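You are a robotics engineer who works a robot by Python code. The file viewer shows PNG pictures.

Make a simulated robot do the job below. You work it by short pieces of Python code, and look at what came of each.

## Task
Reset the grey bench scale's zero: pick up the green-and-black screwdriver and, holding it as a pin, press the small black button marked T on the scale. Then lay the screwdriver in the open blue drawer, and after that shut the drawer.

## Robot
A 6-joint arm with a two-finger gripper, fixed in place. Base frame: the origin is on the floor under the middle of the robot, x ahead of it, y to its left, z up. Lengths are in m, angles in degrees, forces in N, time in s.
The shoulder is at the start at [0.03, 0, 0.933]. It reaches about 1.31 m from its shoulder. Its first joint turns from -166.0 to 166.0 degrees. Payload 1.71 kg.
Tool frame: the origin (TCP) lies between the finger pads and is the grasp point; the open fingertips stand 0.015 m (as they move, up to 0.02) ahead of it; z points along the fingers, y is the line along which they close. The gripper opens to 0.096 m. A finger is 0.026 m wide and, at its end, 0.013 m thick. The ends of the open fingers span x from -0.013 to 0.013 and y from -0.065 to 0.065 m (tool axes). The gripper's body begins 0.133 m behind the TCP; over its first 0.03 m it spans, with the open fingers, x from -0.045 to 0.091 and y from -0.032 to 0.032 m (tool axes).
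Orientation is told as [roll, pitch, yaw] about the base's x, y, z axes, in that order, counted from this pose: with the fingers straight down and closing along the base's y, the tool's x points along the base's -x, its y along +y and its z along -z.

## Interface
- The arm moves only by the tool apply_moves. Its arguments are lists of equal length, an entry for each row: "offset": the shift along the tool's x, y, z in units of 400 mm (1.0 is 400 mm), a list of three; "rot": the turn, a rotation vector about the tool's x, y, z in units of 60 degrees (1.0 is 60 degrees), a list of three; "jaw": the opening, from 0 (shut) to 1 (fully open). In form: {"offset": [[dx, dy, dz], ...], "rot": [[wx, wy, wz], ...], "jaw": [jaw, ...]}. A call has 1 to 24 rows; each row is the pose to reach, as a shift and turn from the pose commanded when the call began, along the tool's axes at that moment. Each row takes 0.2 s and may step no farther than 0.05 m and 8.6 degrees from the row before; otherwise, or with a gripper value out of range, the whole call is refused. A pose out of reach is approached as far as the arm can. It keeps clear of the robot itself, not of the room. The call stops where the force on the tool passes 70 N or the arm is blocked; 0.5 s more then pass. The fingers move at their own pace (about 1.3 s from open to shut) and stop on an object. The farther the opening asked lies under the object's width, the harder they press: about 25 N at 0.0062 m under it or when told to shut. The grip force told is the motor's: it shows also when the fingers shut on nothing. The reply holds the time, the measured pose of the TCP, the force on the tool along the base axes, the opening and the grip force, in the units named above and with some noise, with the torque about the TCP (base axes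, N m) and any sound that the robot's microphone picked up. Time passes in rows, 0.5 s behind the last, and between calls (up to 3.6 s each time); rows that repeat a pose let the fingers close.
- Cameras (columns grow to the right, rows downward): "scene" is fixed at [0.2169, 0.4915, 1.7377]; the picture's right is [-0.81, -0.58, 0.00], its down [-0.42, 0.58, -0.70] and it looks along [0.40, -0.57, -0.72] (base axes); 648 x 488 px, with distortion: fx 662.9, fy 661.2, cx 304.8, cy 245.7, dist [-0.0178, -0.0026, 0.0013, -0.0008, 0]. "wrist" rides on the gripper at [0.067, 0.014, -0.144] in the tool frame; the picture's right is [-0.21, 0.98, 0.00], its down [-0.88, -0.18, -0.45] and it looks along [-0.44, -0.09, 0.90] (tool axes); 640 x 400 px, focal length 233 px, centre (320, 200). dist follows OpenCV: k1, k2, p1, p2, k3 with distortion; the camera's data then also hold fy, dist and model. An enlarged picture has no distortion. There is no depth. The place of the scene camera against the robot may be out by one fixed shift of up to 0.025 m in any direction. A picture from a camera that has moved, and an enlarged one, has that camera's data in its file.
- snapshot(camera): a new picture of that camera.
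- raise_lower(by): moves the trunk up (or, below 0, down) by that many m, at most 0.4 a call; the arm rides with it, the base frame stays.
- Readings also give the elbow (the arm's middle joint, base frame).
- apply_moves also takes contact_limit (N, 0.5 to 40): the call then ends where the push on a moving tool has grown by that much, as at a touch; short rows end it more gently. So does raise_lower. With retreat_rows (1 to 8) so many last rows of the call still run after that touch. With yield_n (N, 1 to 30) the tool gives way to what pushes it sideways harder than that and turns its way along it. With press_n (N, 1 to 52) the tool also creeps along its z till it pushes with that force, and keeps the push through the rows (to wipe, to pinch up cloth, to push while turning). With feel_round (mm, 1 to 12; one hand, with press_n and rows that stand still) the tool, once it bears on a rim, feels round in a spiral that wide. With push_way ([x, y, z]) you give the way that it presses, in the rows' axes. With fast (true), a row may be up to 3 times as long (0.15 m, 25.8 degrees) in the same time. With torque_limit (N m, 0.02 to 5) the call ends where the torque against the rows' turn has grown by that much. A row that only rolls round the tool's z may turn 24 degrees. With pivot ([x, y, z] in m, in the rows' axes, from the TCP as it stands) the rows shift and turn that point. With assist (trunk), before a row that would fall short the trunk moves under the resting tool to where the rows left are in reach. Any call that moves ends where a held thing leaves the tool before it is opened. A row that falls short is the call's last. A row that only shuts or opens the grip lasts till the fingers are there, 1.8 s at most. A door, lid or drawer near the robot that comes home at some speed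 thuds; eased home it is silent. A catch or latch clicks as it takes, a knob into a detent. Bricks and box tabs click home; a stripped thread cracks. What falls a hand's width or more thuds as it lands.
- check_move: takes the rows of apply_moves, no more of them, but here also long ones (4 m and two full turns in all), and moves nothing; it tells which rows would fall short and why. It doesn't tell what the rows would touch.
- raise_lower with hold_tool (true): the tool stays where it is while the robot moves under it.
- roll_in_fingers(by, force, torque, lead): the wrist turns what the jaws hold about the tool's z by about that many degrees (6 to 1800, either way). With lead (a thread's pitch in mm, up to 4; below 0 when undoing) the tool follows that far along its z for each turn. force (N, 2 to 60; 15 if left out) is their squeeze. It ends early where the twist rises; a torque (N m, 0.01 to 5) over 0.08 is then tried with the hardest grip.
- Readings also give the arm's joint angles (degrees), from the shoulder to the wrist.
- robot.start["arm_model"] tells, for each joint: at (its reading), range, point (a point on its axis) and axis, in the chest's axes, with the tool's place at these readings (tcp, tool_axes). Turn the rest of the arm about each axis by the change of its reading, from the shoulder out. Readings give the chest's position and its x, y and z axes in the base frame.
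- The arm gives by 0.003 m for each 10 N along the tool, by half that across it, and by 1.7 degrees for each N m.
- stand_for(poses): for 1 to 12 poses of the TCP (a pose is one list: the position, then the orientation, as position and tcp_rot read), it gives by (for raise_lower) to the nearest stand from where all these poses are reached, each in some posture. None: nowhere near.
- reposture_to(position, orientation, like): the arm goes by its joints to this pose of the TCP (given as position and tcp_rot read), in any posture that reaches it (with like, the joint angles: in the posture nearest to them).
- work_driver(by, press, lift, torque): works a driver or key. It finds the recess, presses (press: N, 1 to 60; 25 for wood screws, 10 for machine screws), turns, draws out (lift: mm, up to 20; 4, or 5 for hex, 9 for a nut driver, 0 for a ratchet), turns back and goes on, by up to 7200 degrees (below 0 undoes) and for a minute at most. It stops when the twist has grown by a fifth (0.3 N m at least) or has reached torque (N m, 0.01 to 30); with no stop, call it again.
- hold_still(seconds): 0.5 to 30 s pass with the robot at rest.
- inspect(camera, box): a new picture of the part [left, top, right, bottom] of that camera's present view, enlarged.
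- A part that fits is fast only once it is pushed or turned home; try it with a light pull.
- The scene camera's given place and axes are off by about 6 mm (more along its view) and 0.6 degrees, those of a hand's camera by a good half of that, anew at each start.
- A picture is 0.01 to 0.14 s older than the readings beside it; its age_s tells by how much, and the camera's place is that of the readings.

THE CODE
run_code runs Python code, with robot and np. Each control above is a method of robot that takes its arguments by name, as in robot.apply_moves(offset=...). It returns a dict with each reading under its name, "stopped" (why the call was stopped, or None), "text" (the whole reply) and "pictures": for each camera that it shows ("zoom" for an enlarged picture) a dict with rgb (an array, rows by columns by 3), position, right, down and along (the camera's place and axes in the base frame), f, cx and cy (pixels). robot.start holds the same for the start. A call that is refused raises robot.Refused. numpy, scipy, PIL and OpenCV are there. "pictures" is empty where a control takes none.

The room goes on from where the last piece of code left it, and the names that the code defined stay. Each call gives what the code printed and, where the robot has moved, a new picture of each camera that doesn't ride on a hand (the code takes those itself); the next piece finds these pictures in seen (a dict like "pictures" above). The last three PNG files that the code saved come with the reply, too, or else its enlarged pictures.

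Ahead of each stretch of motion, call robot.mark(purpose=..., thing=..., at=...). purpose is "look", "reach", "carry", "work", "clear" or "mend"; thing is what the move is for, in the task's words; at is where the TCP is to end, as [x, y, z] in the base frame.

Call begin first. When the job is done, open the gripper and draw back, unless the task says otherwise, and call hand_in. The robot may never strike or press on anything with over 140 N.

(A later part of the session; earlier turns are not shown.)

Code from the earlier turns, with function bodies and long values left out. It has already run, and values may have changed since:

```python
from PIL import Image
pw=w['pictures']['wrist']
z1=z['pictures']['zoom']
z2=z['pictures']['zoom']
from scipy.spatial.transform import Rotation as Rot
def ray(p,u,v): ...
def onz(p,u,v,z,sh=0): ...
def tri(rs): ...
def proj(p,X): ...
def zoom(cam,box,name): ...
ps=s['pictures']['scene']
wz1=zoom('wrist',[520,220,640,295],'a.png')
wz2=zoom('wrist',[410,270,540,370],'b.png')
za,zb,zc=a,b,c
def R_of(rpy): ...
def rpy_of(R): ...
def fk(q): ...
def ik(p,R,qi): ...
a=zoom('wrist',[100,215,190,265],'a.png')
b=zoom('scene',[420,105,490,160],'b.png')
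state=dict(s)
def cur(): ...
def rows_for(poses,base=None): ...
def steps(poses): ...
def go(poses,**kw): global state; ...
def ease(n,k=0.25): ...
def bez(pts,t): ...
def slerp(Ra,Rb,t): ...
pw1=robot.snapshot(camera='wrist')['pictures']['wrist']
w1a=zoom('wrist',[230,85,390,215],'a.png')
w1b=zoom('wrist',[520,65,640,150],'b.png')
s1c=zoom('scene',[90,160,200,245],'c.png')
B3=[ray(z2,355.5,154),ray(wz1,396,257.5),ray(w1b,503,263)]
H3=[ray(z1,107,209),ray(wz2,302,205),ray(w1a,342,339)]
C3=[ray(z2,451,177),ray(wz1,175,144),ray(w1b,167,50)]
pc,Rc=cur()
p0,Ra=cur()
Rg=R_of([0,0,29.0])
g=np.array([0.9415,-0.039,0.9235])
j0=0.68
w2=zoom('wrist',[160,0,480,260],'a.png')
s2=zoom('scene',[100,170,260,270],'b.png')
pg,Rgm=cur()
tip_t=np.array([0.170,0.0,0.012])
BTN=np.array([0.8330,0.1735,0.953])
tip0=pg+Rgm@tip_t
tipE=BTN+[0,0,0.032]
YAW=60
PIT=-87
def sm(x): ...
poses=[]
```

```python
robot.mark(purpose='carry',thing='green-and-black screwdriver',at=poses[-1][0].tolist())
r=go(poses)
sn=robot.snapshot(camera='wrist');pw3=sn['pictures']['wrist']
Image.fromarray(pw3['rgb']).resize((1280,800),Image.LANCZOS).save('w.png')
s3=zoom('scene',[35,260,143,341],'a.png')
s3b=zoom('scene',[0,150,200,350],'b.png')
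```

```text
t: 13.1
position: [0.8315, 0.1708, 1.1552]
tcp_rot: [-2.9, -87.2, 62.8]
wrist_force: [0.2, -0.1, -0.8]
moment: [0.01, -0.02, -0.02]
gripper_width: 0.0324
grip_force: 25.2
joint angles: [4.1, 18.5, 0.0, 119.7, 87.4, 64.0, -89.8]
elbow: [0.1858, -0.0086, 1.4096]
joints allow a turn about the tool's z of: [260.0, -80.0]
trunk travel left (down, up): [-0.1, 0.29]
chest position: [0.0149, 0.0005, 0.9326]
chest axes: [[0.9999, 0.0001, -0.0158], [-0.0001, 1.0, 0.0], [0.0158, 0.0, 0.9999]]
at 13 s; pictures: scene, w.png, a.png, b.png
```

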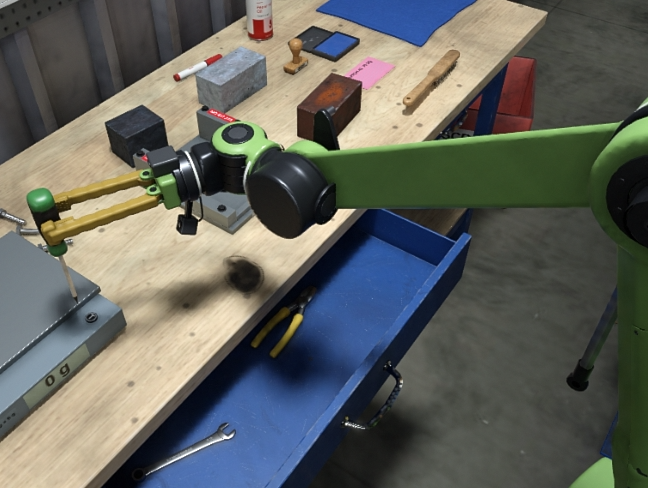

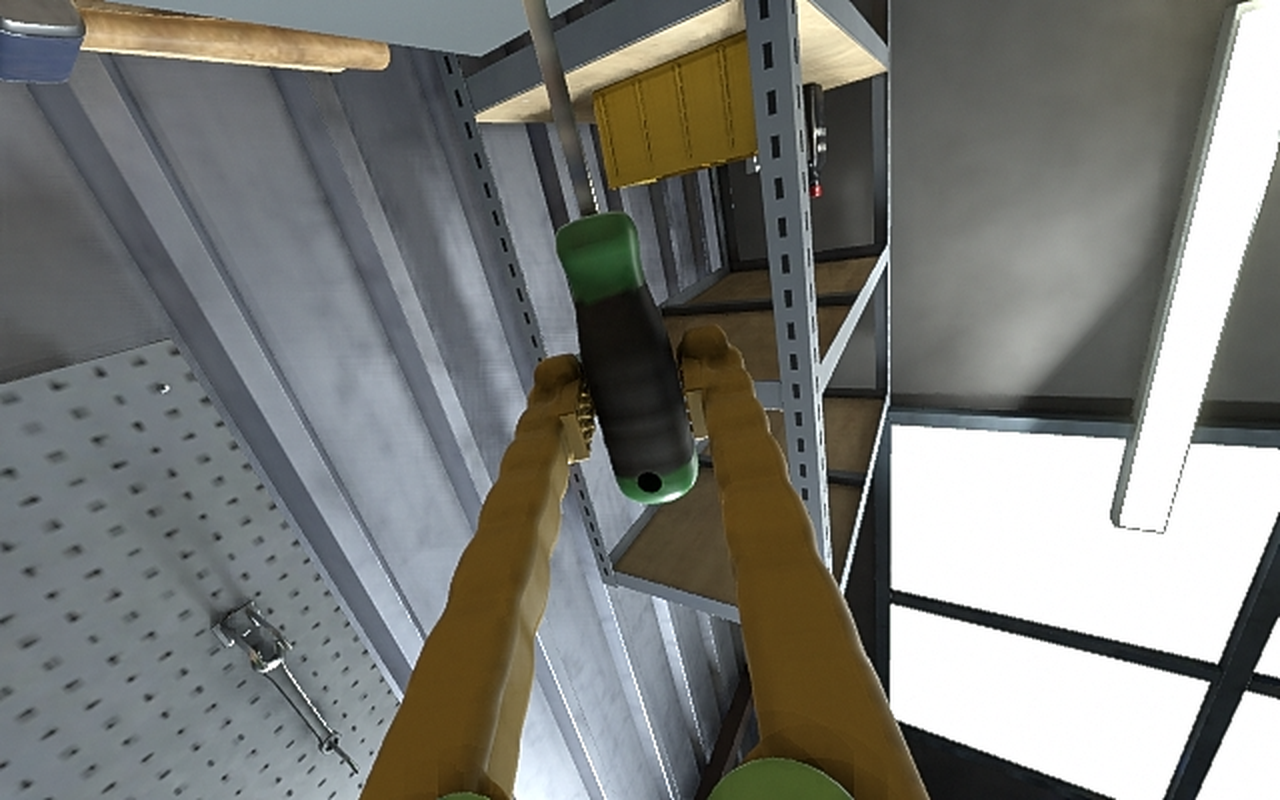

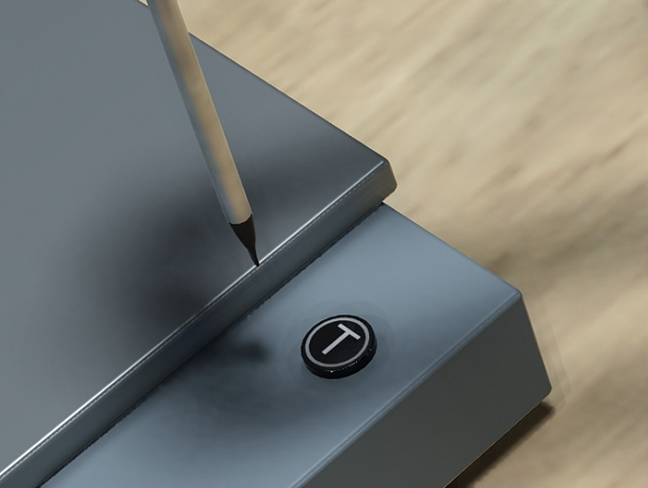

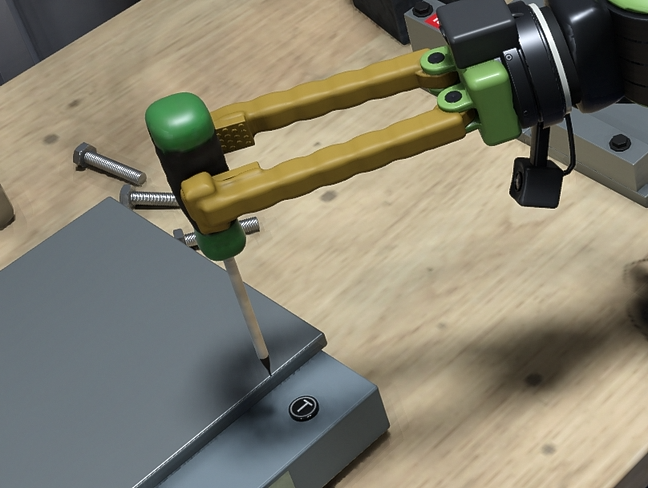

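```python
pc,Rc=cur()
print('pred tip',proj(s3,pc+Rc@tip_t),'button',proj(s3,BTN),'above btn',proj(s3,BTN+[0,0,0.032]))
print('tip at z .985',onz(s3,258,266,0.985),'btn',onz(s3,338,343,0.953))
w3=zoom('wrist',[160,0,480,260],'a.png')
s3c=zoom('scene',[5,180,113,261],'b.png')
w3b=zoom('wrist',[200,0,392,120],'c.png')
print(w3['position'],pc+Rc@np.array([0.067,0.014,-0.144]))
print('tcp in wrist',proj(w3,pc),proj(w2,pg), 'tcp in scene',proj(s3c,pc))
```

```text
pred tip [313.4861 255.4177] button [346.231  336.7766] above btn [316.1925 255.5279]
tip at z .985 [0.8421 0.1839 0.985 ] btn [0.8332 0.176  0.953 ]
[0.7446 0.0501 1.0942] [0.7458 0.0505 1.0953]
tcp in wrist [319.4598 303.1967] [321.764  301.7821] tcp in scene [324.4203 225.9245]
at 13 s; pictures: a.png, b.png, c.png
```

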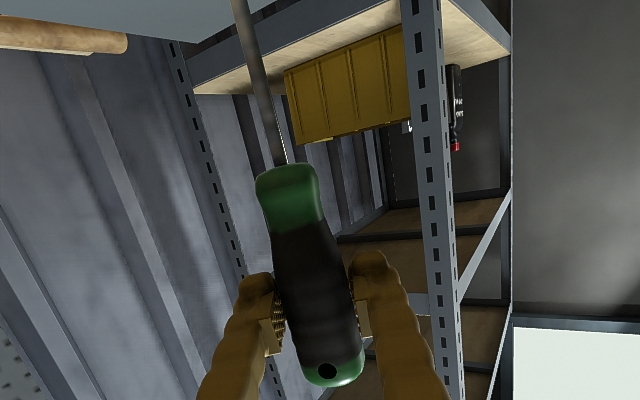

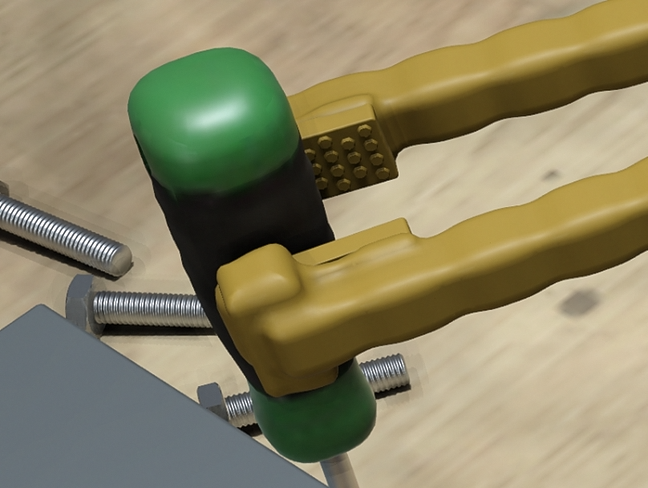

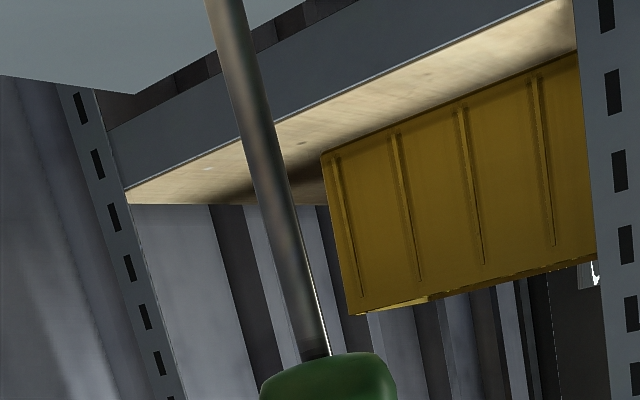

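```python
o,d=ray(s3,258,266)
# wrist plane of shaft
for du in (0,7):
    o1,d1=ray(w3b,224+du,0);o2,d2=ray(w3b,315+du,355)
    n=np.cross(d1,d2);n/=np.linalg.norm(n)
    X=o+d*((o1-o)@n)/(d@n);print(du,'plane',X,Rc.T@(X-pc),np.linalg.norm(X-pc))
for z_ in (0.982,0.985,0.988):
    X=onz(s3,258,266,z_);print(X,Rc.T@(X-pc),np.linalg.norm(X-pc))
# scene bias from fingertip
for y in(-1,1):
  for x in (-1,1):
      print(y,x,proj(s3c,pc+Rc@np.array([x*0.013,y*0.030,0.018])))
print('butt',tri([ray(s3c,200,105),ray(w3,335,378)]), 'front',tri([ray(s3b,229,255),ray(w3b,317,365)]))
```

```text
0 plane [0.8463 0.1819 0.9799] [ 0.1742 -0.0068  0.0255] 0.17623928153292226
7 plane [0.8454 0.1823 0.981 ] [ 0.1732 -0.0058  0.0254] 0.17513023241130338
[0.8446 0.1827 0.982 ] [ 0.1722 -0.0049  0.0253] 0.1741021809678751
[0.8421 0.1839 0.985 ] [ 0.1692 -0.0022  0.025 ] 0.1710352935230067
[0.8396 0.1852 0.988 ] [0.1662 0.0006 0.0246] 0.16801189650391307
-1 -1 [196.9196 122.667 ]
-1 1 [236.8083 208.7368]
1 -1 [243.1537 300.1008]
1 1 [283.8039 386.0422]
butt (array([0.8373, 0.1818, 1.2003]), [0.0042, 0.0042]) front (array([0.8402, 0.1818, 1.0949]), [0.0034, 0.0034])
at 13 s; pictures: none, as the robot has not moved
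```

```python
tip_t=np.array([0.1700,-0.003,0.025])
tip0=pc+Rc@tip_t
rel=onz(s3,338,343,0.953)-onz(s3,258,266,tip0[2]);print(tip0,rel)
tipE=tip0+np.array([rel[0],rel[1],0]);tipE[2]=0.960
Rp=R_of([0,-83.6,60])
print(tipE,Rp@(tip_t-[0,0,0.006]))
poses=[]
for t in ease(5,0.4):
    R=slerp(Rc,Rp,t);tp=bez([tip0,[tipE[0],tipE[1],0.975],tipE],t)
    poses.append((tp-R@tip_t,R,0.0))
print(steps(poses))
robot.mark(purpose='reach',thing='small black button marked T',at=poses[-1][0].tolist())
r=go(poses)
s4=zoom('scene',[35,270,143,351],'a.png')
Image.fromarray(s4['rgb'][180:380,230:450]).resize((880,800),Image.LANCZOS).save('b.png')
pc,Rc=cur();print(pc+Rc@tip_t)
```

```text
[0.8428 0.1835 0.9842] [-0.0095 -0.0076 -0.0312]
[0.8333 0.1759 0.96  ] [ 0.0026 -0.0016 -0.1711]
(np.float64(0.0079), np.float64(1.2))
t: 14.4
position: [0.8276, 0.1718, 1.1306]
tcp_rot: [0.4, -83.4, 59.4]
wrist_force: [-0.1, 0.2, -1.1]
moment: [-0.01, 0.06, 0.02]
gripper_width: 0.0324
grip_force: 25.0
joint angles: [3.9, 18.5, 0.0, 120.6, 83.1, 63.8, -87.7]
elbow: [0.1858, -0.0086, 1.4096]
joints allow a turn about the tool's z of: [250.0, -80.0]
trunk travel left (down, up): [-0.1, 0.29]
chest position: [0.0149, 0.0004, 0.9326]
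chest axes: [[0.9999, 0.0001, -0.0158], [-0.0001, 1.0, 0.0], [0.0158, 0.0, 0.9999]]
[0.8327 0.1749 0.9589]
at 14 s; pictures: scene, a.png, b.png
```

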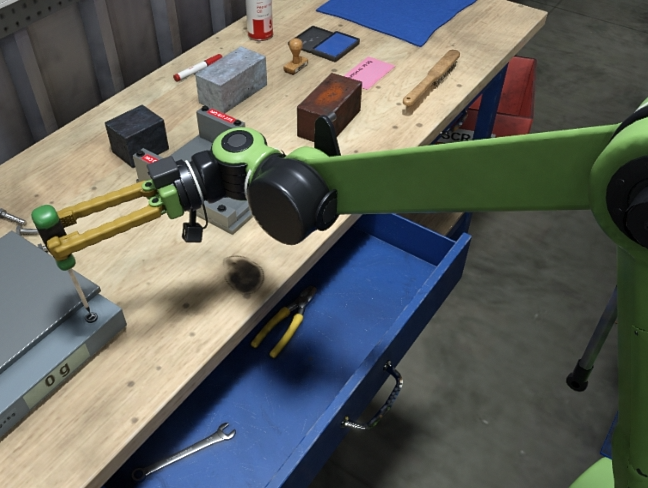

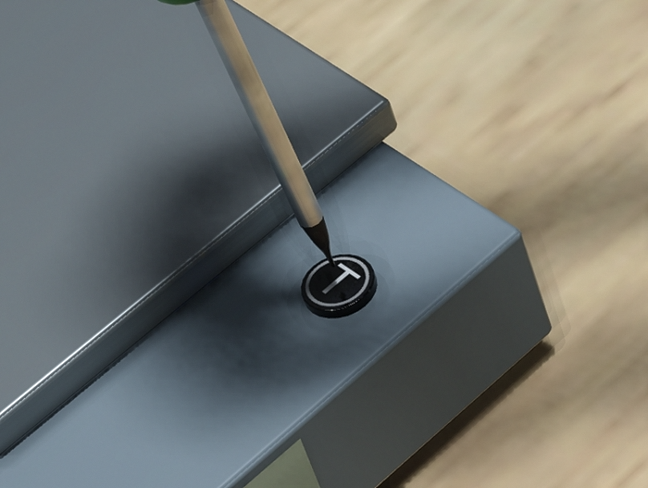

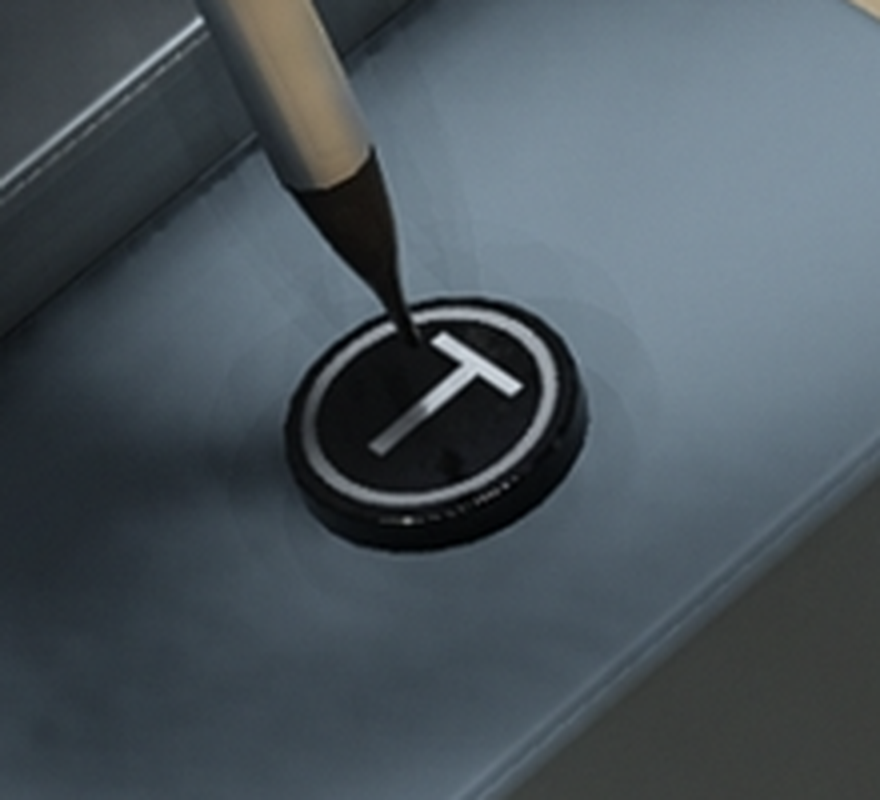

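```python
pc,Rc=cur();p_above=pc.copy()
dz=np.cumsum([0.002,0.0015]+[0.001]*10)
poses=[(pc-[0,0,z_],Rc,0.0) for z_ in dz]
robot.mark(purpose='work',thing='small black button marked T',at=(pc-[0,0,0.009]).tolist())
r=go(poses,contact_limit=8)
s5=zoom('scene',[35,270,143,351],'a.png')
Image.fromarray(s5['rgb'][180:380,230:450]).resize((880,800),Image.LANCZOS).save('b.png')
s5b=zoom('scene',[0,290,140,420],'c.png')
pc,Rc=cur();print(pc+Rc@tip_t)
```

```text
t: 17.4
position: [0.8275, 0.1711, 1.1215]
tcp_rot: [1.4, -83.6, 58.3]
wrist_force: [-0.1, 1.0, 3.1]
moment: [0.07, -0.01, -0.01]
gripper_width: 0.0324
grip_force: 25.6
joint angles: [3.9, 19.3, 0.0, 121.9, 83.3, 63.8, -87.7]
elbow: [0.1945, -0.0099, 1.4056]
joints allow a turn about the tool's z of: [250.0, -80.0]
trunk travel left (down, up): [-0.1, 0.29]
chest position: [0.0148, 0.0005, 0.9326]
chest axes: [[0.9999, 0.0001, -0.0156], [-0.0001, 1.0, 0.0], [0.0156, 0.0, 0.9999]]
heard: click
stopped in row 12: the force on the tool changed by as much as was asked; the commanded pose now lies on the row's line, as far along as the tool got
[0.8327 0.1749 0.9498]
at 17 s; pictures: scene, a.png, b.png, c.png
```

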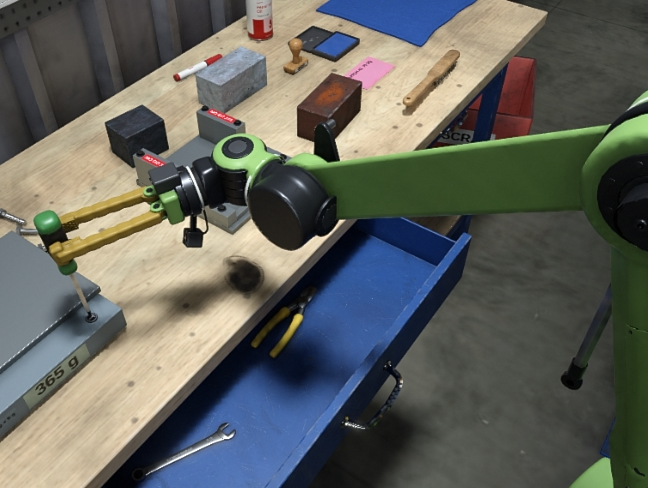

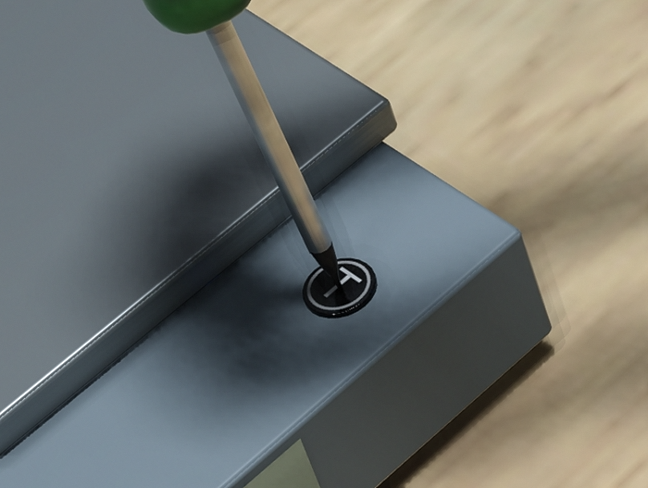

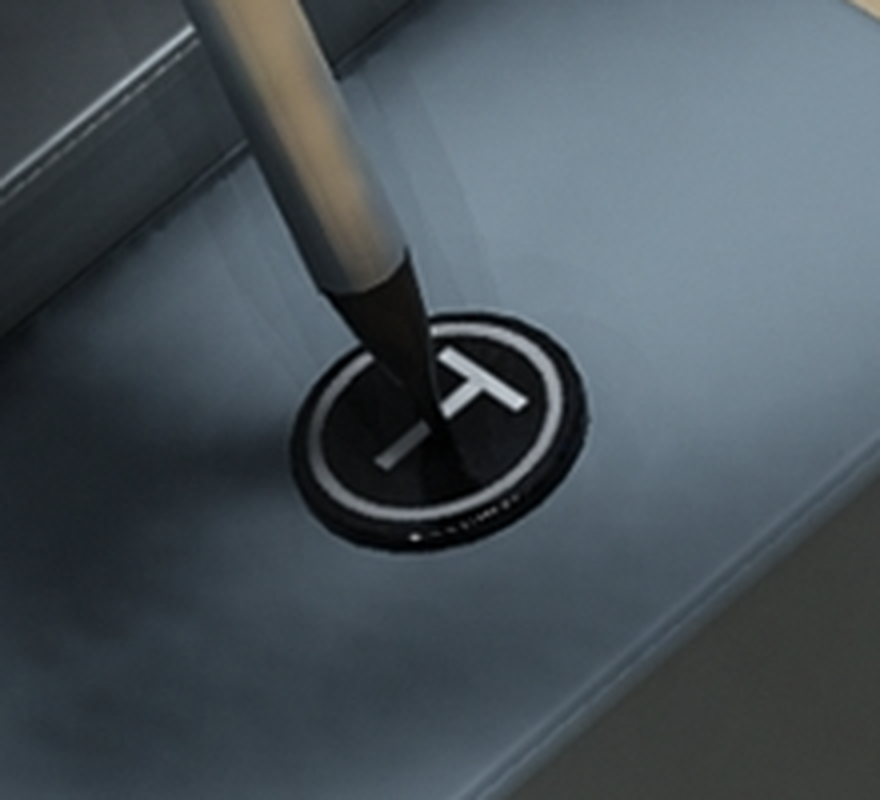

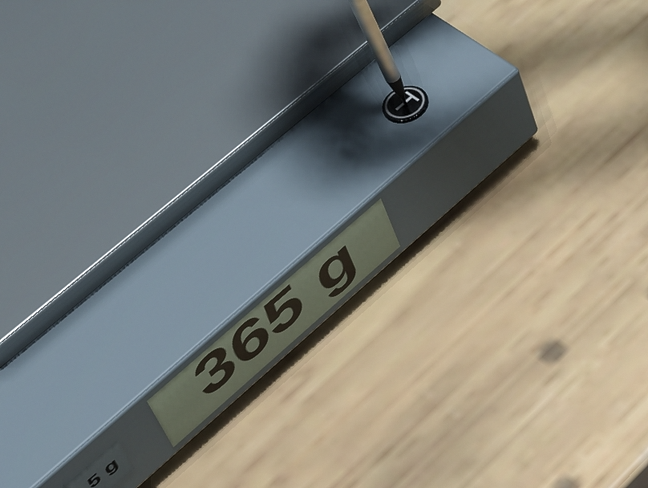

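```python
pc,Rc=cur()
poses=[(pc+[0,0,0.04*t],Rc,0.0) for t in ease(4,0.4)]
robot.mark(purpose='clear',thing='small black button marked T',at=poses[-1][0].tolist())
r=go(poses)
s6=zoom('scene',[0,290,140,420],'c.png')
```

```text
t: 18.4
position: [0.8273, 0.1718, 1.1609]
tcp_rot: [0.3, -83.3, 59.5]
wrist_force: [0.2, -0.1, -0.4]
moment: [-0.03, 0.02, 0.0]
gripper_width: 0.0324
grip_force: 25.1
joint angles: [4.0, 16.8, 0.0, 117.1, 83.1, 63.9, -87.7]
elbow: [0.1725, -0.0102, 1.412]
joints allow a turn about the tool's z of: [260.0, -80.0]
trunk travel left (down, up): [-0.1, 0.29]
chest position: [0.0148, 0.0005, 0.9326]
chest axes: [[0.9999, 0.0001, -0.0156], [-0.0001, 1.0, -0.0001], [0.0156, 0.0001, 0.9999]]
at 18 s; pictures: scene, c.png
```

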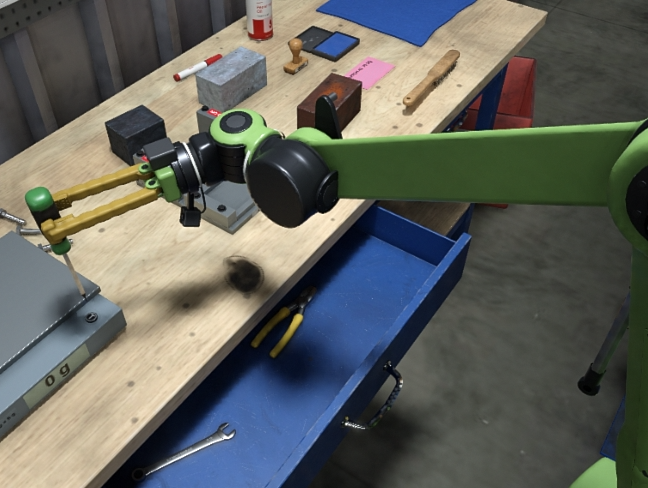

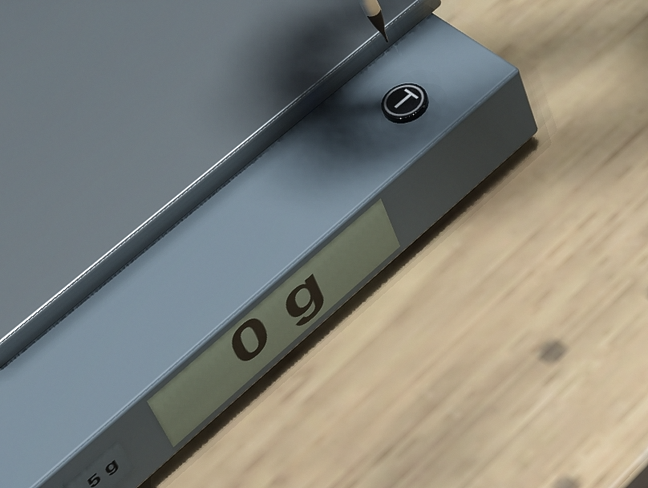

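```python
pc,Rc=cur();Rd=R_of([0,4,90]);pd_=np.array([0.565,0.04,0.81])
ts=np.linspace(0,1,400);pts=np.array([bez([pc,[0.66,0.12,1.17],[0.56,0.04,1.12],pd_],t) for t in ts])
L=np.r_[0,np.cumsum(np.linalg.norm(np.diff(pts,axis=0),axis=1))];L/=L[-1]
poses=[];q=np.array(state['joint angles'])
for t in ease(24,0.22):
    p=np.array([np.interp(t,L,pts[:,i]) for i in range(3)])
    u=np.clip(t/0.8,0,1);u=0.6*u+0.4*sm(u)
    R=slerp(Rc,Rd,u);poses.append((p,R,0.0))
    print(round(t,2),p,'tip',p+R@tip_t,'cam',p+R@np.array([0.09,0.014,-0.144]))
print(steps(poses));print(robot.check_move(**rows_for(poses))['text'])
```

```text
0.01 [0.8247 0.171  1.161 ] tip [0.8294 0.1729 0.9893] cam [0.7354 0.0448 1.0893]
0.02 [0.8169 0.1685 1.1614] tip [0.8208 0.1673 0.9896] cam [0.7279 0.0406 1.0924]
0.05 [0.8039 0.1642 1.1618] tip [0.8063 0.1575 0.9901] cam [0.7155 0.0333 1.0978]
0.08 [0.7857 0.1579 1.1618] tip [0.786  0.1425 0.9907] cam [0.6985 0.0227 1.1058]
0.13 [0.7627 0.1493 1.1608] tip [0.76   0.1213 0.9913] cam [0.6773 0.0086 1.1166]
0.18 [0.736  0.1385 1.1578] tip [0.73   0.0942 0.9918] cam [ 0.6536 -0.0079  1.1296]
0.23 [0.71   0.1271 1.1522] tip [0.701  0.0655 0.992 ] cam [ 0.6315 -0.0238  1.1419]
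0.29 [0.6851 0.1153 1.1434] tip [0.6736 0.0359 0.9914] cam [ 0.6114 -0.0381  1.1524]
0.34 [0.6619 0.1034 1.131 ] tip [0.6487 0.0066 0.9896] cam [ 0.5938 -0.0501  1.16  ]
0.39 [0.641  0.0919 1.1147] tip [ 0.627  -0.0214  0.9862] cam [ 0.5792 -0.0591  1.1639]
0.45 [0.6229 0.0814 1.0948] tip [ 0.6091 -0.0468  0.9811] cam [ 0.5681 -0.0646  1.1634]
0.5 [0.608  0.0721 1.0718] tip [ 0.5952 -0.0688  0.9743] cam [ 0.5603 -0.0665  1.1588]
0.55 [0.596  0.0643 1.0467] tip [ 0.5852 -0.0871  0.9661] cam [ 0.5554 -0.065   1.1501]
0.61 [0.5866 0.0578 1.0201] tip [ 0.5784 -0.1016  0.9564] cam [ 0.553  -0.0607  1.1379]
0.66 [0.5794 0.0526 0.9926] tip [ 0.5743 -0.1125  0.945 ] cam [ 0.5522 -0.0546  1.1223]
0.71 [0.574  0.0485 0.9645] tip [ 0.5721 -0.1202  0.9317] cam [ 0.5526 -0.0474  1.1037]
0.77 [0.5701 0.0453 0.936 ] tip [ 0.5713 -0.1253  0.9161] cam [ 0.5536 -0.0401  1.0825]
0.82 [0.5674 0.043  0.9073] tip [ 0.5704 -0.1283  0.8942] cam [ 0.5534 -0.0367  1.0572]
0.87 [0.5658 0.0414 0.8785] tip [ 0.5688 -0.1299  0.8654] cam [ 0.5518 -0.0383  1.0284]
0.92 [0.565  0.0406 0.8538] tip [ 0.568  -0.1308  0.8407] cam [ 0.551  -0.0392  1.0038]
0.95 [0.5648 0.0402 0.8347] tip [ 0.5678 -0.1312  0.8216] cam [ 0.5508 -0.0396  0.9846]
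0.98 [0.5649 0.04   0.821 ] tip [ 0.5679 -0.1313  0.8079] cam [ 0.5509 -0.0397  0.9709]
0.99 [0.565  0.04   0.8127] tip [ 0.568  -0.1313  0.7997] cam [ 0.551  -0.0397  0.9627]
1.0 [0.565 0.04  0.81 ] tip [ 0.568  -0.1313  0.7969] cam [ 0.551  -0.0397  0.9599]
(np.float64(0.0289), np.float64(7.3))
every row is in reach
at 18 s; pictures: scene
```

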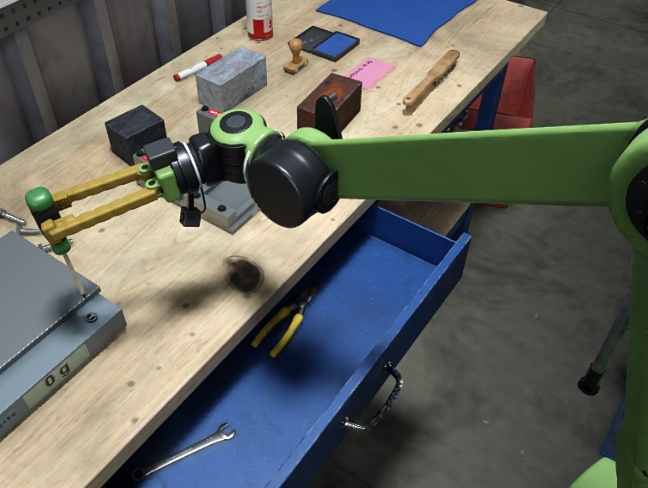

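```python
pd_=np.array([0.565,0.04,0.795])
pts=np.array([bez([pc,[0.66,0.12,1.17],[0.56,0.04,1.12],pd_],t) for t in ts])
L=np.r_[0,np.cumsum(np.linalg.norm(np.diff(pts,axis=0),axis=1))];L/=L[-1]
poses=[]
for t in ease(24,0.22):
    p=np.array([np.interp(t,L,pts[:,i]) for i in range(3)])
    u=np.clip(t/0.8,0,1);u=0.6*u+0.4*sm(u)
    poses.append((p,slerp(Rc,Rd,u),0.0))
print(steps(poses))
robot.mark(purpose='carry',thing='green-and-black screwdriver',at=[0.565,0.04,0.769])
r=go(poses)
pw4=robot.snapshot(camera='wrist')['pictures']['wrist']
Image.fromarray(pw4['rgb']).resize((1280,800),Image.LANCZOS).save('w.png')
s7=zoom('scene',[180,270,440,470],'a.png')
```

```text
(np.float64(0.0296), np.float64(7.3))
t: 23.5
position: [0.567, 0.0406, 0.7946]
tcp_rot: [-0.1, 3.8, 90.1]
wrist_force: [0.3, 0.1, -0.9]
moment: [0.03, 0.0, -0.05]
gripper_width: 0.0329
grip_force: 24.8
joint angles: [-6.4, 15.5, 0.0, 141.2, -4.0, 89.4, -83.7]
elbow: [0.1639, 0.0182, 1.4132]
joints allow a turn about the tool's z of: [250.0, -80.0]
trunk travel left (down, up): [-0.1, 0.29]
chest position: [0.0149, 0.0005, 0.9326]
chest axes: [[0.9999, 0.0001, -0.0157], [-0.0001, 1.0, 0.0], [0.0157, 0.0, 0.9999]]
at 24 s; pictures: scene, w.png, a.png
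```

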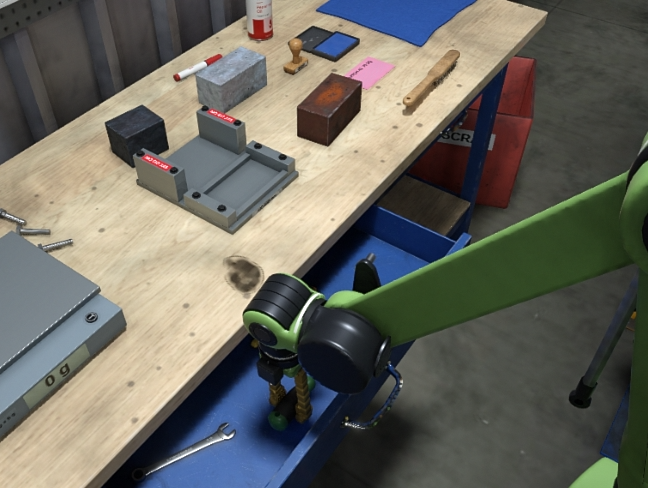

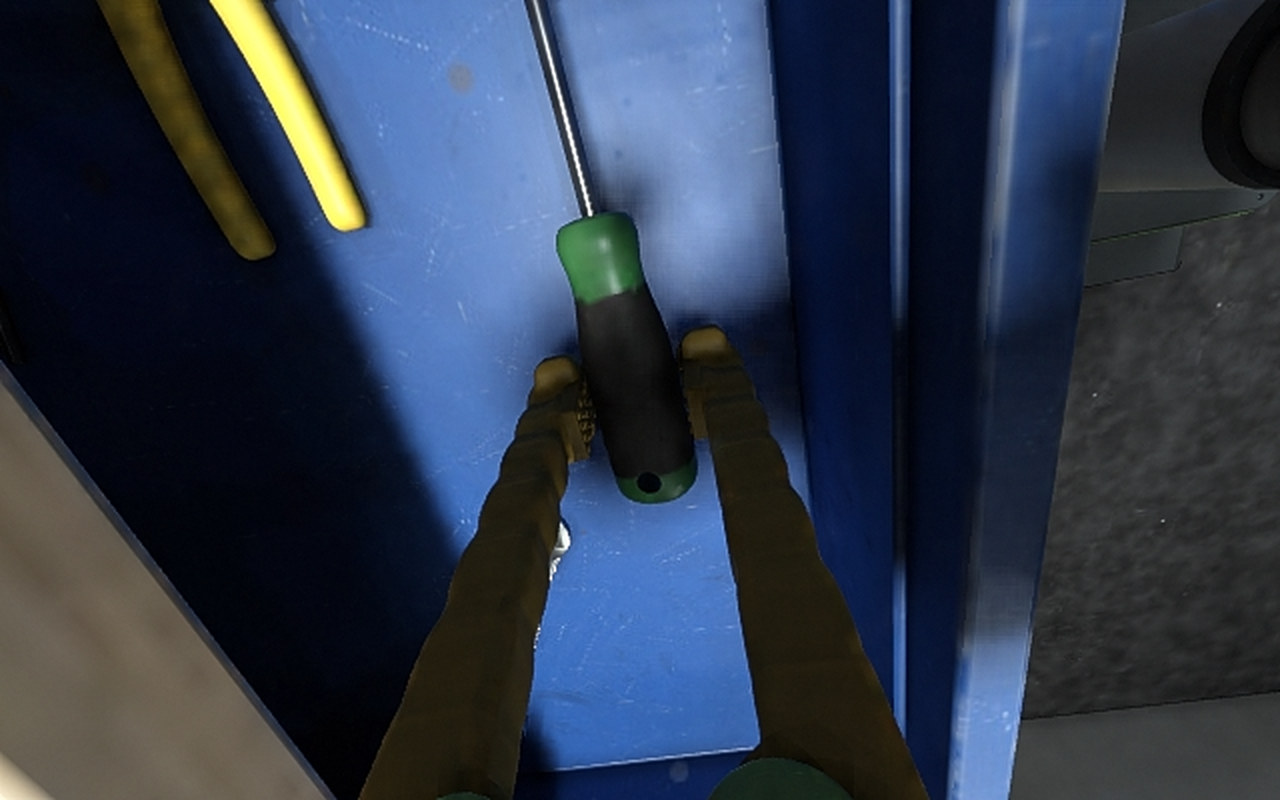

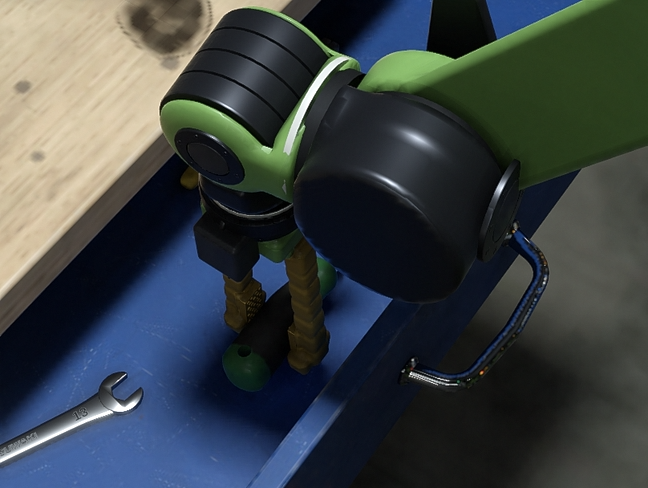

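```python
print('spot',tri([ray(za,83,116),ray(pw4,230,39)]))
print('plier end',tri([ray(zc,297,269),ray(pw4,174,111)]))
for zf in (0.74,0.745,0.75): print('wall foot',onz(pw4,385,5,zf),onz(pw4,400,205,zf))
print('inner top',onz(pw4,450,10,0.83),onz(pw4,450,300,0.83),'front top',onz(pw4,500,10,0.852),onz(pw4,560,10,0.852))
```

```text
spot (array([ 0.6074, -0.0718,  0.7426]), [0.0023, 0.0023])
plier end (array([ 0.6584, -0.0318,  0.7605]), [0.002, 0.002])
wall foot [ 0.4971 -0.0683  0.74  ] [0.4983 0.0869 0.74  ]
wall foot [ 0.4984 -0.067   0.745 ] [0.4996 0.0844 0.745 ]
wall foot [ 0.4998 -0.0657  0.75  ] [0.5009 0.0819 0.75  ]
inner top [ 0.4966 -0.038   0.83  ] [0.4959 0.1138 0.83  ] front top [ 0.4921 -0.0303  0.852 ] [ 0.474  -0.0265  0.852 ]
at 24 s; pictures: none, as the robot has not moved
```

```python
pc,Rc=cur()
dz=np.cumsum([0.004,0.005,0.005,0.004,0.003]+[0.002]*8)
poses=[(pc-[0,0,z_],Rc,0.0) for z_ in dz]
robot.mark(purpose='carry',thing='green-and-black screwdriver',at=[0.567,0.04,0.767])
r=go(poses,contact_limit=4)
pw5=robot.snapshot(camera='wrist')['pictures']['wrist']
Image.fromarray(pw5['rgb']).resize((1280,800),Image.LANCZOS).save('w.png')
s8=zoom('scene',[240,370,360,460],'a.png')
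```

```text
t: 25.5
position: [0.5661, 0.0403, 0.771]
tcp_rot: [-0.1, 3.8, 90.1]
wrist_force: [1.3, 0.7, 1.2]
moment: [0.07, 0.02, 0.02]
gripper_width: 0.0329
grip_force: 25.0
joint angles: [-6.4, 18.1, 0.0, 144.5, -4.0, 89.4, -83.7]
elbow: [0.1871, 0.0149, 1.4056]
joints allow a turn about the tool's z of: [250.0, -80.0]
trunk travel left (down, up): [-0.1, 0.29]
chest position: [0.0148, 0.0005, 0.9326]
chest axes: [[0.9999, 0.0001, -0.0157], [-0.0001, 1.0, 0.0], [0.0157, 0.0, 0.9999]]
stopped in row 7: the force on the tool changed by as much as was asked; the commanded pose now lies on the row's line, as far along as the tool got
at 25 s; pictures: scene, w.png, a.png
```

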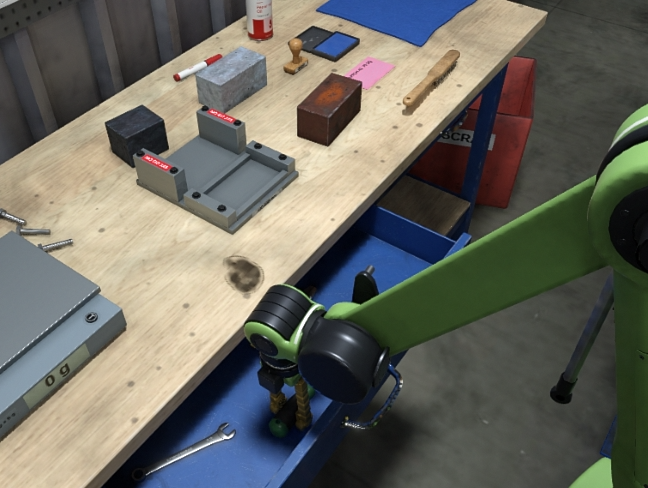

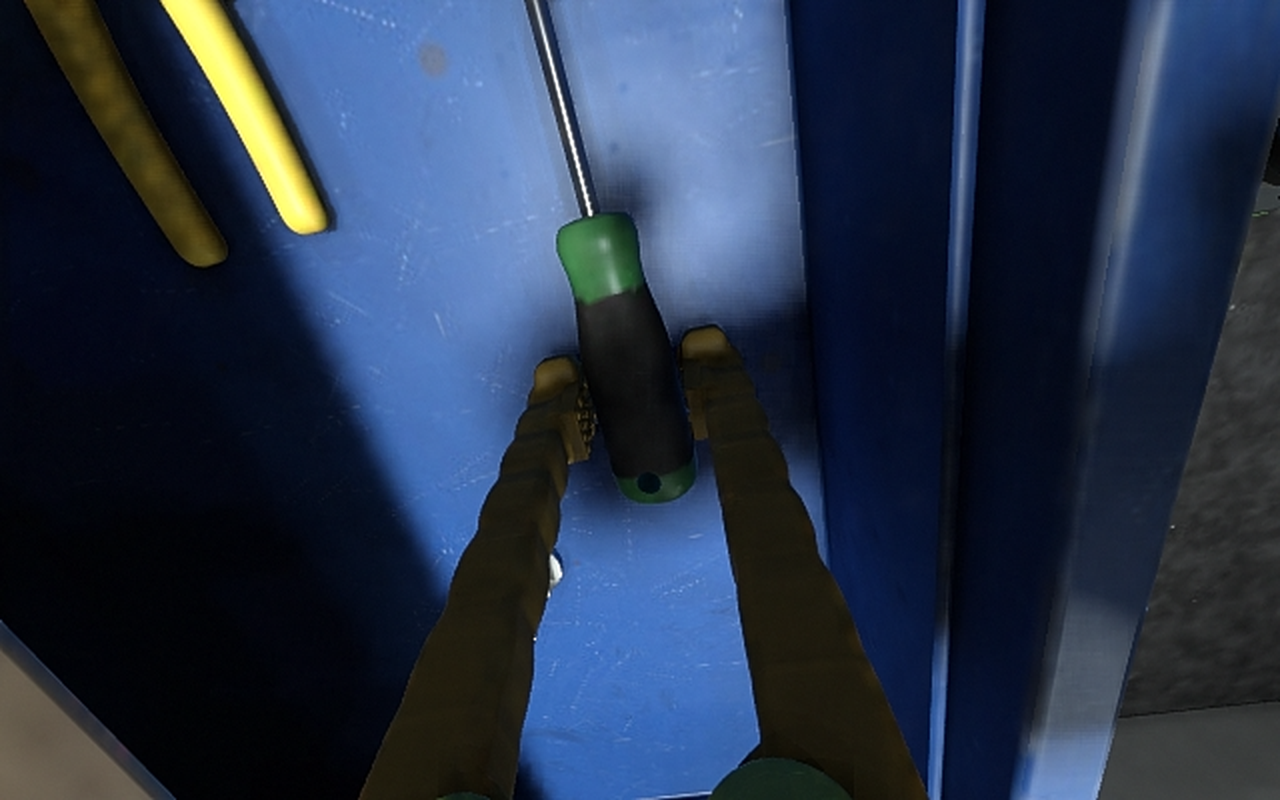

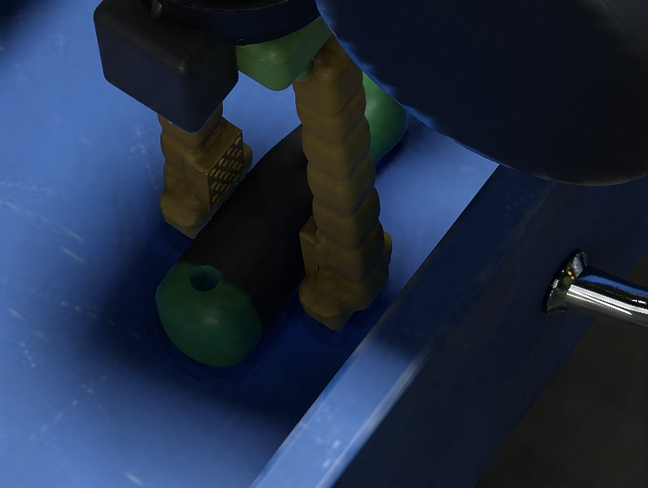

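```python
wa,sb=a,b   # earlier zooms of the neighbour drawer
s9=zoom('scene',[400,70,520,170],'a.png')
s10=zoom('scene',[330,160,490,280],'b.png')
def line_y(rs):
    A=[];bb=[]
    for o,d in rs:
        n=np.array([d[2],-d[0]]);n/=np.linalg.norm(n);A.append(n);bb.append(n@o[[0,2]])
    return np.linalg.lstsq(np.array(A),np.array(bb),rcond=None)[0]
print('table lower edge from wrist now',onz(pw5,0,312,0.865),onz(pw5,87,399,0.865),onz(pw4,0,180,0.865),onz(pw4,165,399,0.865))
print('table lower edge',line_y([ray(pw4,0,180),ray(pw4,165,399),ray(pw,300,220.5),ray(wa,320,258)]))
print('table top edge',line_y([ray(pw4,0,385),ray(wa,320,312),ray(ps,375,192)]))
```

```text
table lower edge from wrist now [0.6689 0.0243 0.865 ] [0.6685 0.074  0.865 ] [ 0.6697 -0.014   0.865 ] [0.6713 0.1197 0.865 ]
table lower edge [0.6748 0.8622]
table top edge [0.6664 0.8998]
at 25 s; pictures: a.png, b.png
```

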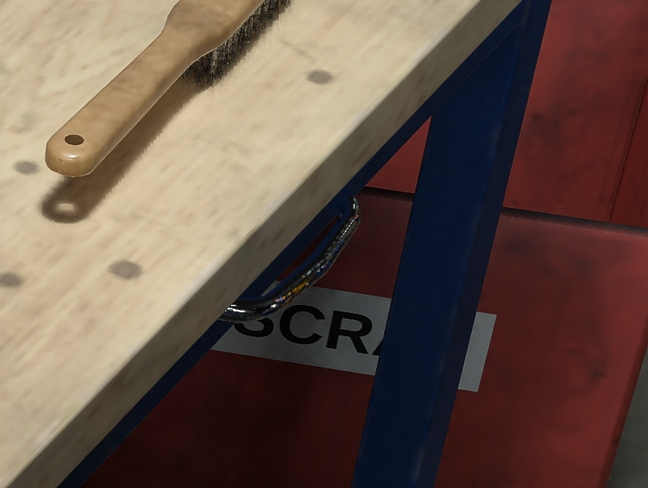

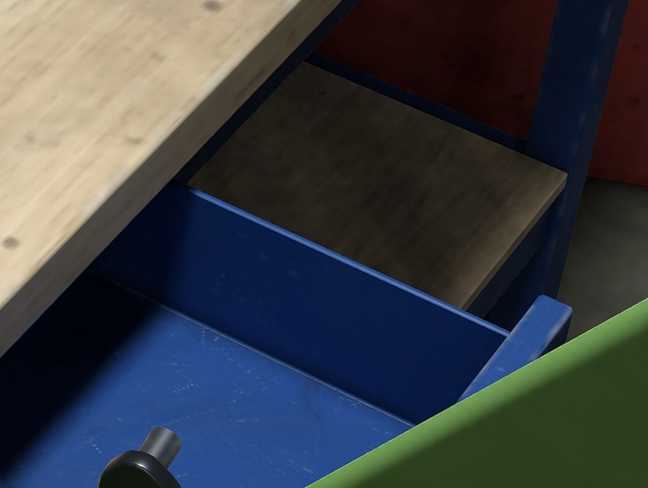

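```python
print('nb handle mid',tri([ray(s9,323,268),ray(wa,225,214)]),line_y([ray(s9,323,268),ray(wa,225,214)]))
print('nb front bottom edge',line_y([ray(s9,430,119),ray(s9,85,487),ray(wa,2,288),ray(wa,638,172)]))
print('at z .798',onz(s9,323,268,0.798),'at .735',onz(s9,430,119,0.735),onz(s9,85,487,0.735),onz(wa,638,172,0.735))
for t in (20,30,40,50,60):
  for p in ([0.415,-0.04,0.80],[0.455,0.08,0.775]):
    for yaw in (0,):
      c=robot.check_move(**rows_for([(np.array([0.5,0,0.95]),R_of([0,-t/2,45]),0.5),(np.array(p),R_of([0,-t,yaw]),0.0)]))
      print(t,p,yaw,c['text'])
```

```text
nb handle mid (array([ 0.6694, -0.7723,  0.8223]), [0.0031, 0.0031]) [0.5479 1.0631]
nb front bottom edge [0.5979 0.9828]
at z .798 [ 0.678  -0.8032  0.798 ] at .735 [ 0.7234 -1.0547  0.735 ] [ 0.7227 -0.6555  0.735 ] [ 0.7339 -0.6995  0.735 ]
20 [0.415, -0.04, 0.8] 0 every row is in reach
20 [0.455, 0.08, 0.775] 0 every row is in reach
30 [0.415, -0.04, 0.8] 0 would fall short: row 2 (row 2: the arm would meet the robot's body; short by 0.01 m and 3.0 degrees; the last pose is in reach with the trunk moved by -0.05 m; with assist the robot looks for a place from which the rows are in reach)
30 [0.455, 0.08, 0.775] 0 every row is in reach
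40 [0.415, -0.04, 0.8] 0 would fall short: row 2 (row 2: the arm would meet the robot's body; short by 0.022 m and 6.0 degrees; the last pose is in reach with the trunk moved by -0.05 m; with assist the robot looks for a place from which the rows are in reach)
40 [0.455, 0.08, 0.775] 0 would fall short: row 2 (row 2: joint 3 at its end (1 is at the shoulder); short by 0.008 m and 2.0 degrees; the last pose is in reach with the trunk moved by -0.05 m; with assist the robot looks for a place from which the rows are in reach)
50 [0.415, -0.04, 0.8] 0 would fall short: row 1, 2 (row 1: the arm would meet the robot's body; short by 0.036 m and 10.0 degrees; the last pose is in reach with the trunk moved by -0.1 m; with assist the robot looks for a place from which the rows are in reach)
50 [0.455, 0.08, 0.775] 0 would fall short: row 1, 2 (row 1: the arm would meet the robot's body; short by 0.036 m and 10.0 degrees; the last pose is in reach with the trunk moved by -0.05 m; with assist the robot looks for a place from which the rows are in reach)
60 [0.415, -0.04, 0.8] 0 would fall short: row 1, 2 (row 1: the arm would meet the robot's body; short by 0.059 m and 17.0 degrees; no clear posture reaches the last pose from here; it does with the tool turned by [-11.0, 21.0, -18.0] degrees about the base axes; with assist the robot looks for a place from which the rows are in reach)
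60 [0.455, 0.08, 0.775] 0 would fall short: row 1, 2 (row 1: the arm would meet the robot's body; short by 0.059 m and 17.0 degrees; the last pose is in reach with the trunk moved by -0.1 m; with assist the robot looks for a place from which the rows are in reach)
at 25 s; pictures: scene
```

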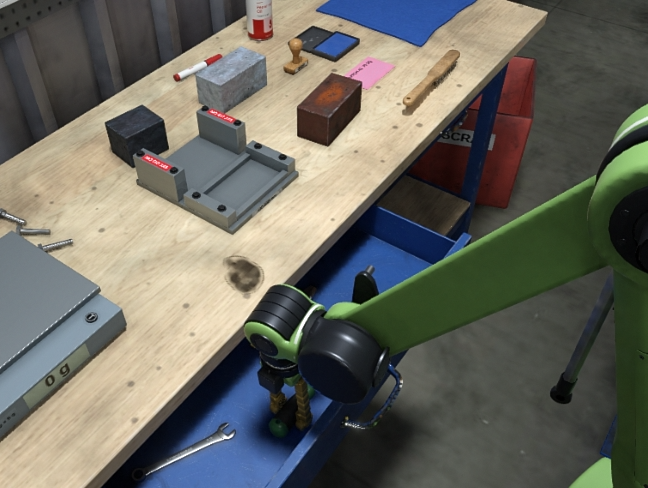

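```python
pc,Rc=cur()
def Rt(t,yaw=90): return Rot.from_euler('y',-t,degrees=True).as_matrix()@R_of([0,0,yaw])
top=np.array([0.47,-0.005,0.915])
poses=[(pc,Rc,0.55)]
for t in ease(10,0.3):
    p=bez([pc,pc+[0,0,0.11],[0.55,0.03,0.915],top],t)
    poses.append((p,slerp(Rc,Rt(10),sm((t-0.3)/0.7)),0.55*(1-sm((t-0.4)/0.6))))
    print(p,round(poses[-1][2],2))
print(steps(poses))
chk=[poses[4],poses[7],poses[-1],(np.array([0.40,-0.035,0.87]),Rt(15),0),(np.array([0.39,-0.04,0.795]),Rt(17),0),(np.array([0.42,-0.04,0.795]),Rt(19),0),(np.array([0.5,-0.04,0.793]),Rt(25),0),(np.array([0.68,-0.04,0.79]),Rt(35),0)]
c=robot.check_move(**rows_for(chk));print(c['text'])
if 'every row' in c['text']:
    robot.mark(purpose='clear',thing='green-and-black screwdriver',at=top.tolist())
    r=go(poses)
    pw6=robot.snapshot(camera='wrist')['pictures']['wrist']
    Image.fromarray(pw6['rgb']).resize((1280,800),Image.LANCZOS).save('w.png')
```

```text
[0.5661 0.0403 0.7787] 0.55
[0.5656 0.04   0.8004] 0.55
[0.5634 0.0387 0.8317] 0.55
[0.5578 0.0357 0.8617] 0.55
[0.548  0.0308 0.8842] 0.51
[0.5334 0.0237 0.9001] 0.35
[0.5131 0.0142 0.9099] 0.16
[0.4912 0.0043 0.914 ] 0.04
[ 0.4756 -0.0025  0.9149] 0.0
[ 0.47  -0.005  0.915] 0.0
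(np.float64(0.0314), np.float64(3.09))
would fall short: row 6, 7, 8 (row 6: the arm would meet the robot's body; short by 0.017 m and 1.0 degrees; another posture of the arm reaches the last pose; with assist the robot looks for a place from which the rows are in reach)
at 25 s; pictures: scene
```

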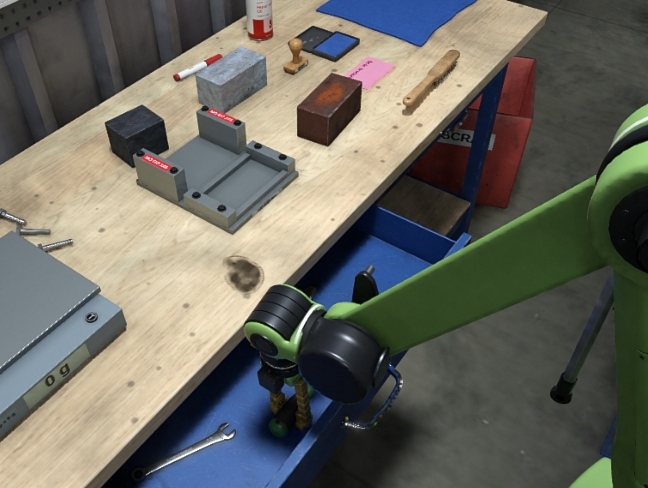

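```python
for t0 in (0,5,10):
    chk=[(np.array([0.56,0.036,0.86]),Rc,0.5),(top,Rt(t0),0),(np.array([0.40,-0.035,0.88]),Rt(t0),0),(np.array([0.385,-0.04,0.83]),Rt(t0),0),(np.array([0.39,-0.04,0.795]),Rt(t0),0),(np.array([0.42,-0.04,0.795]),Rt(t0),0),(np.array([0.46,-0.04,0.795]),Rt(t0+5),0),(np.array([0.5,-0.04,0.793]),Rt(t0+10),0),(np.array([0.56,-0.04,0.793]),Rt(25),0),(np.array([0.62,-0.04,0.79]),Rt(33),0),(np.array([0.68,-0.04,0.79]),Rt(33),0)]
    print(t0,robot.check_move(**rows_for(chk))['text'])
```

```text
0 every row is in reach
5 every row is in reach
10 every row is in reach
at 25 s; pictures: scene
```

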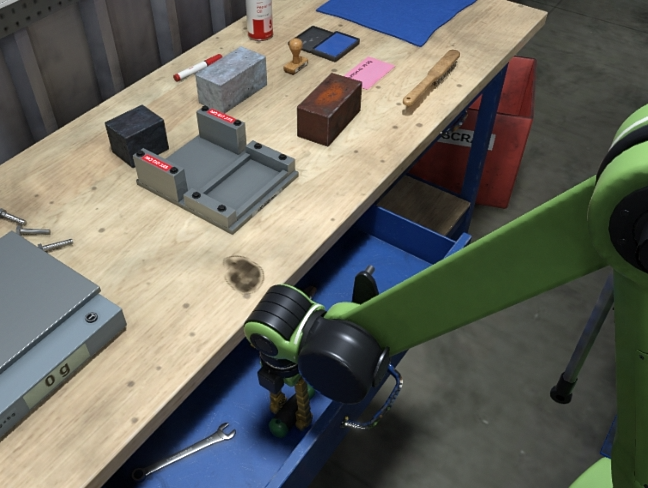

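```python
poses=[(pc,Rc,0.55)]
for t in ease(10,0.3):
    p=bez([pc,pc+[0,0,0.11],[0.55,0.03,0.915],top],t)
    poses.append((p,slerp(Rc,Rt(6),sm((t-0.3)/0.7)),0.55*(1-sm((t-0.4)/0.6))))
robot.mark(purpose='clear',thing='green-and-black screwdriver',at=top.tolist())
r=go(poses)
pw6=robot.snapshot(camera='wrist')['pictures']['wrist']
Image.fromarray(pw6['rgb']).resize((1280,800),Image.LANCZOS).save('w.png')
```

```text
t: 28.5
position: [0.4689, -0.0049, 0.9145]
tcp_rot: [-6.1, 0.2, 89.8]
wrist_force: [0.7, -0.2, 0.8]
moment: [0.02, 0.0, -0.01]
gripper_width: 0.0003
grip_force: 23.3
joint angles: [0.6, -10.5, 0.0, 123.2, -0.1, 83.1, -90.5]
elbow: [-0.0573, 0.0018, 1.4199]
joints allow a turn about the tool's z of: [260.0, -80.0]
trunk travel left (down, up): [-0.1, 0.29]
chest position: [0.0146, 0.0005, 0.9326]
chest axes: [[0.9999, 0.0, -0.0154], [0.0, 1.0, 0.0], [0.0154, 0.0, 0.9999]]
at 29 s; pictures: scene, w.png
```

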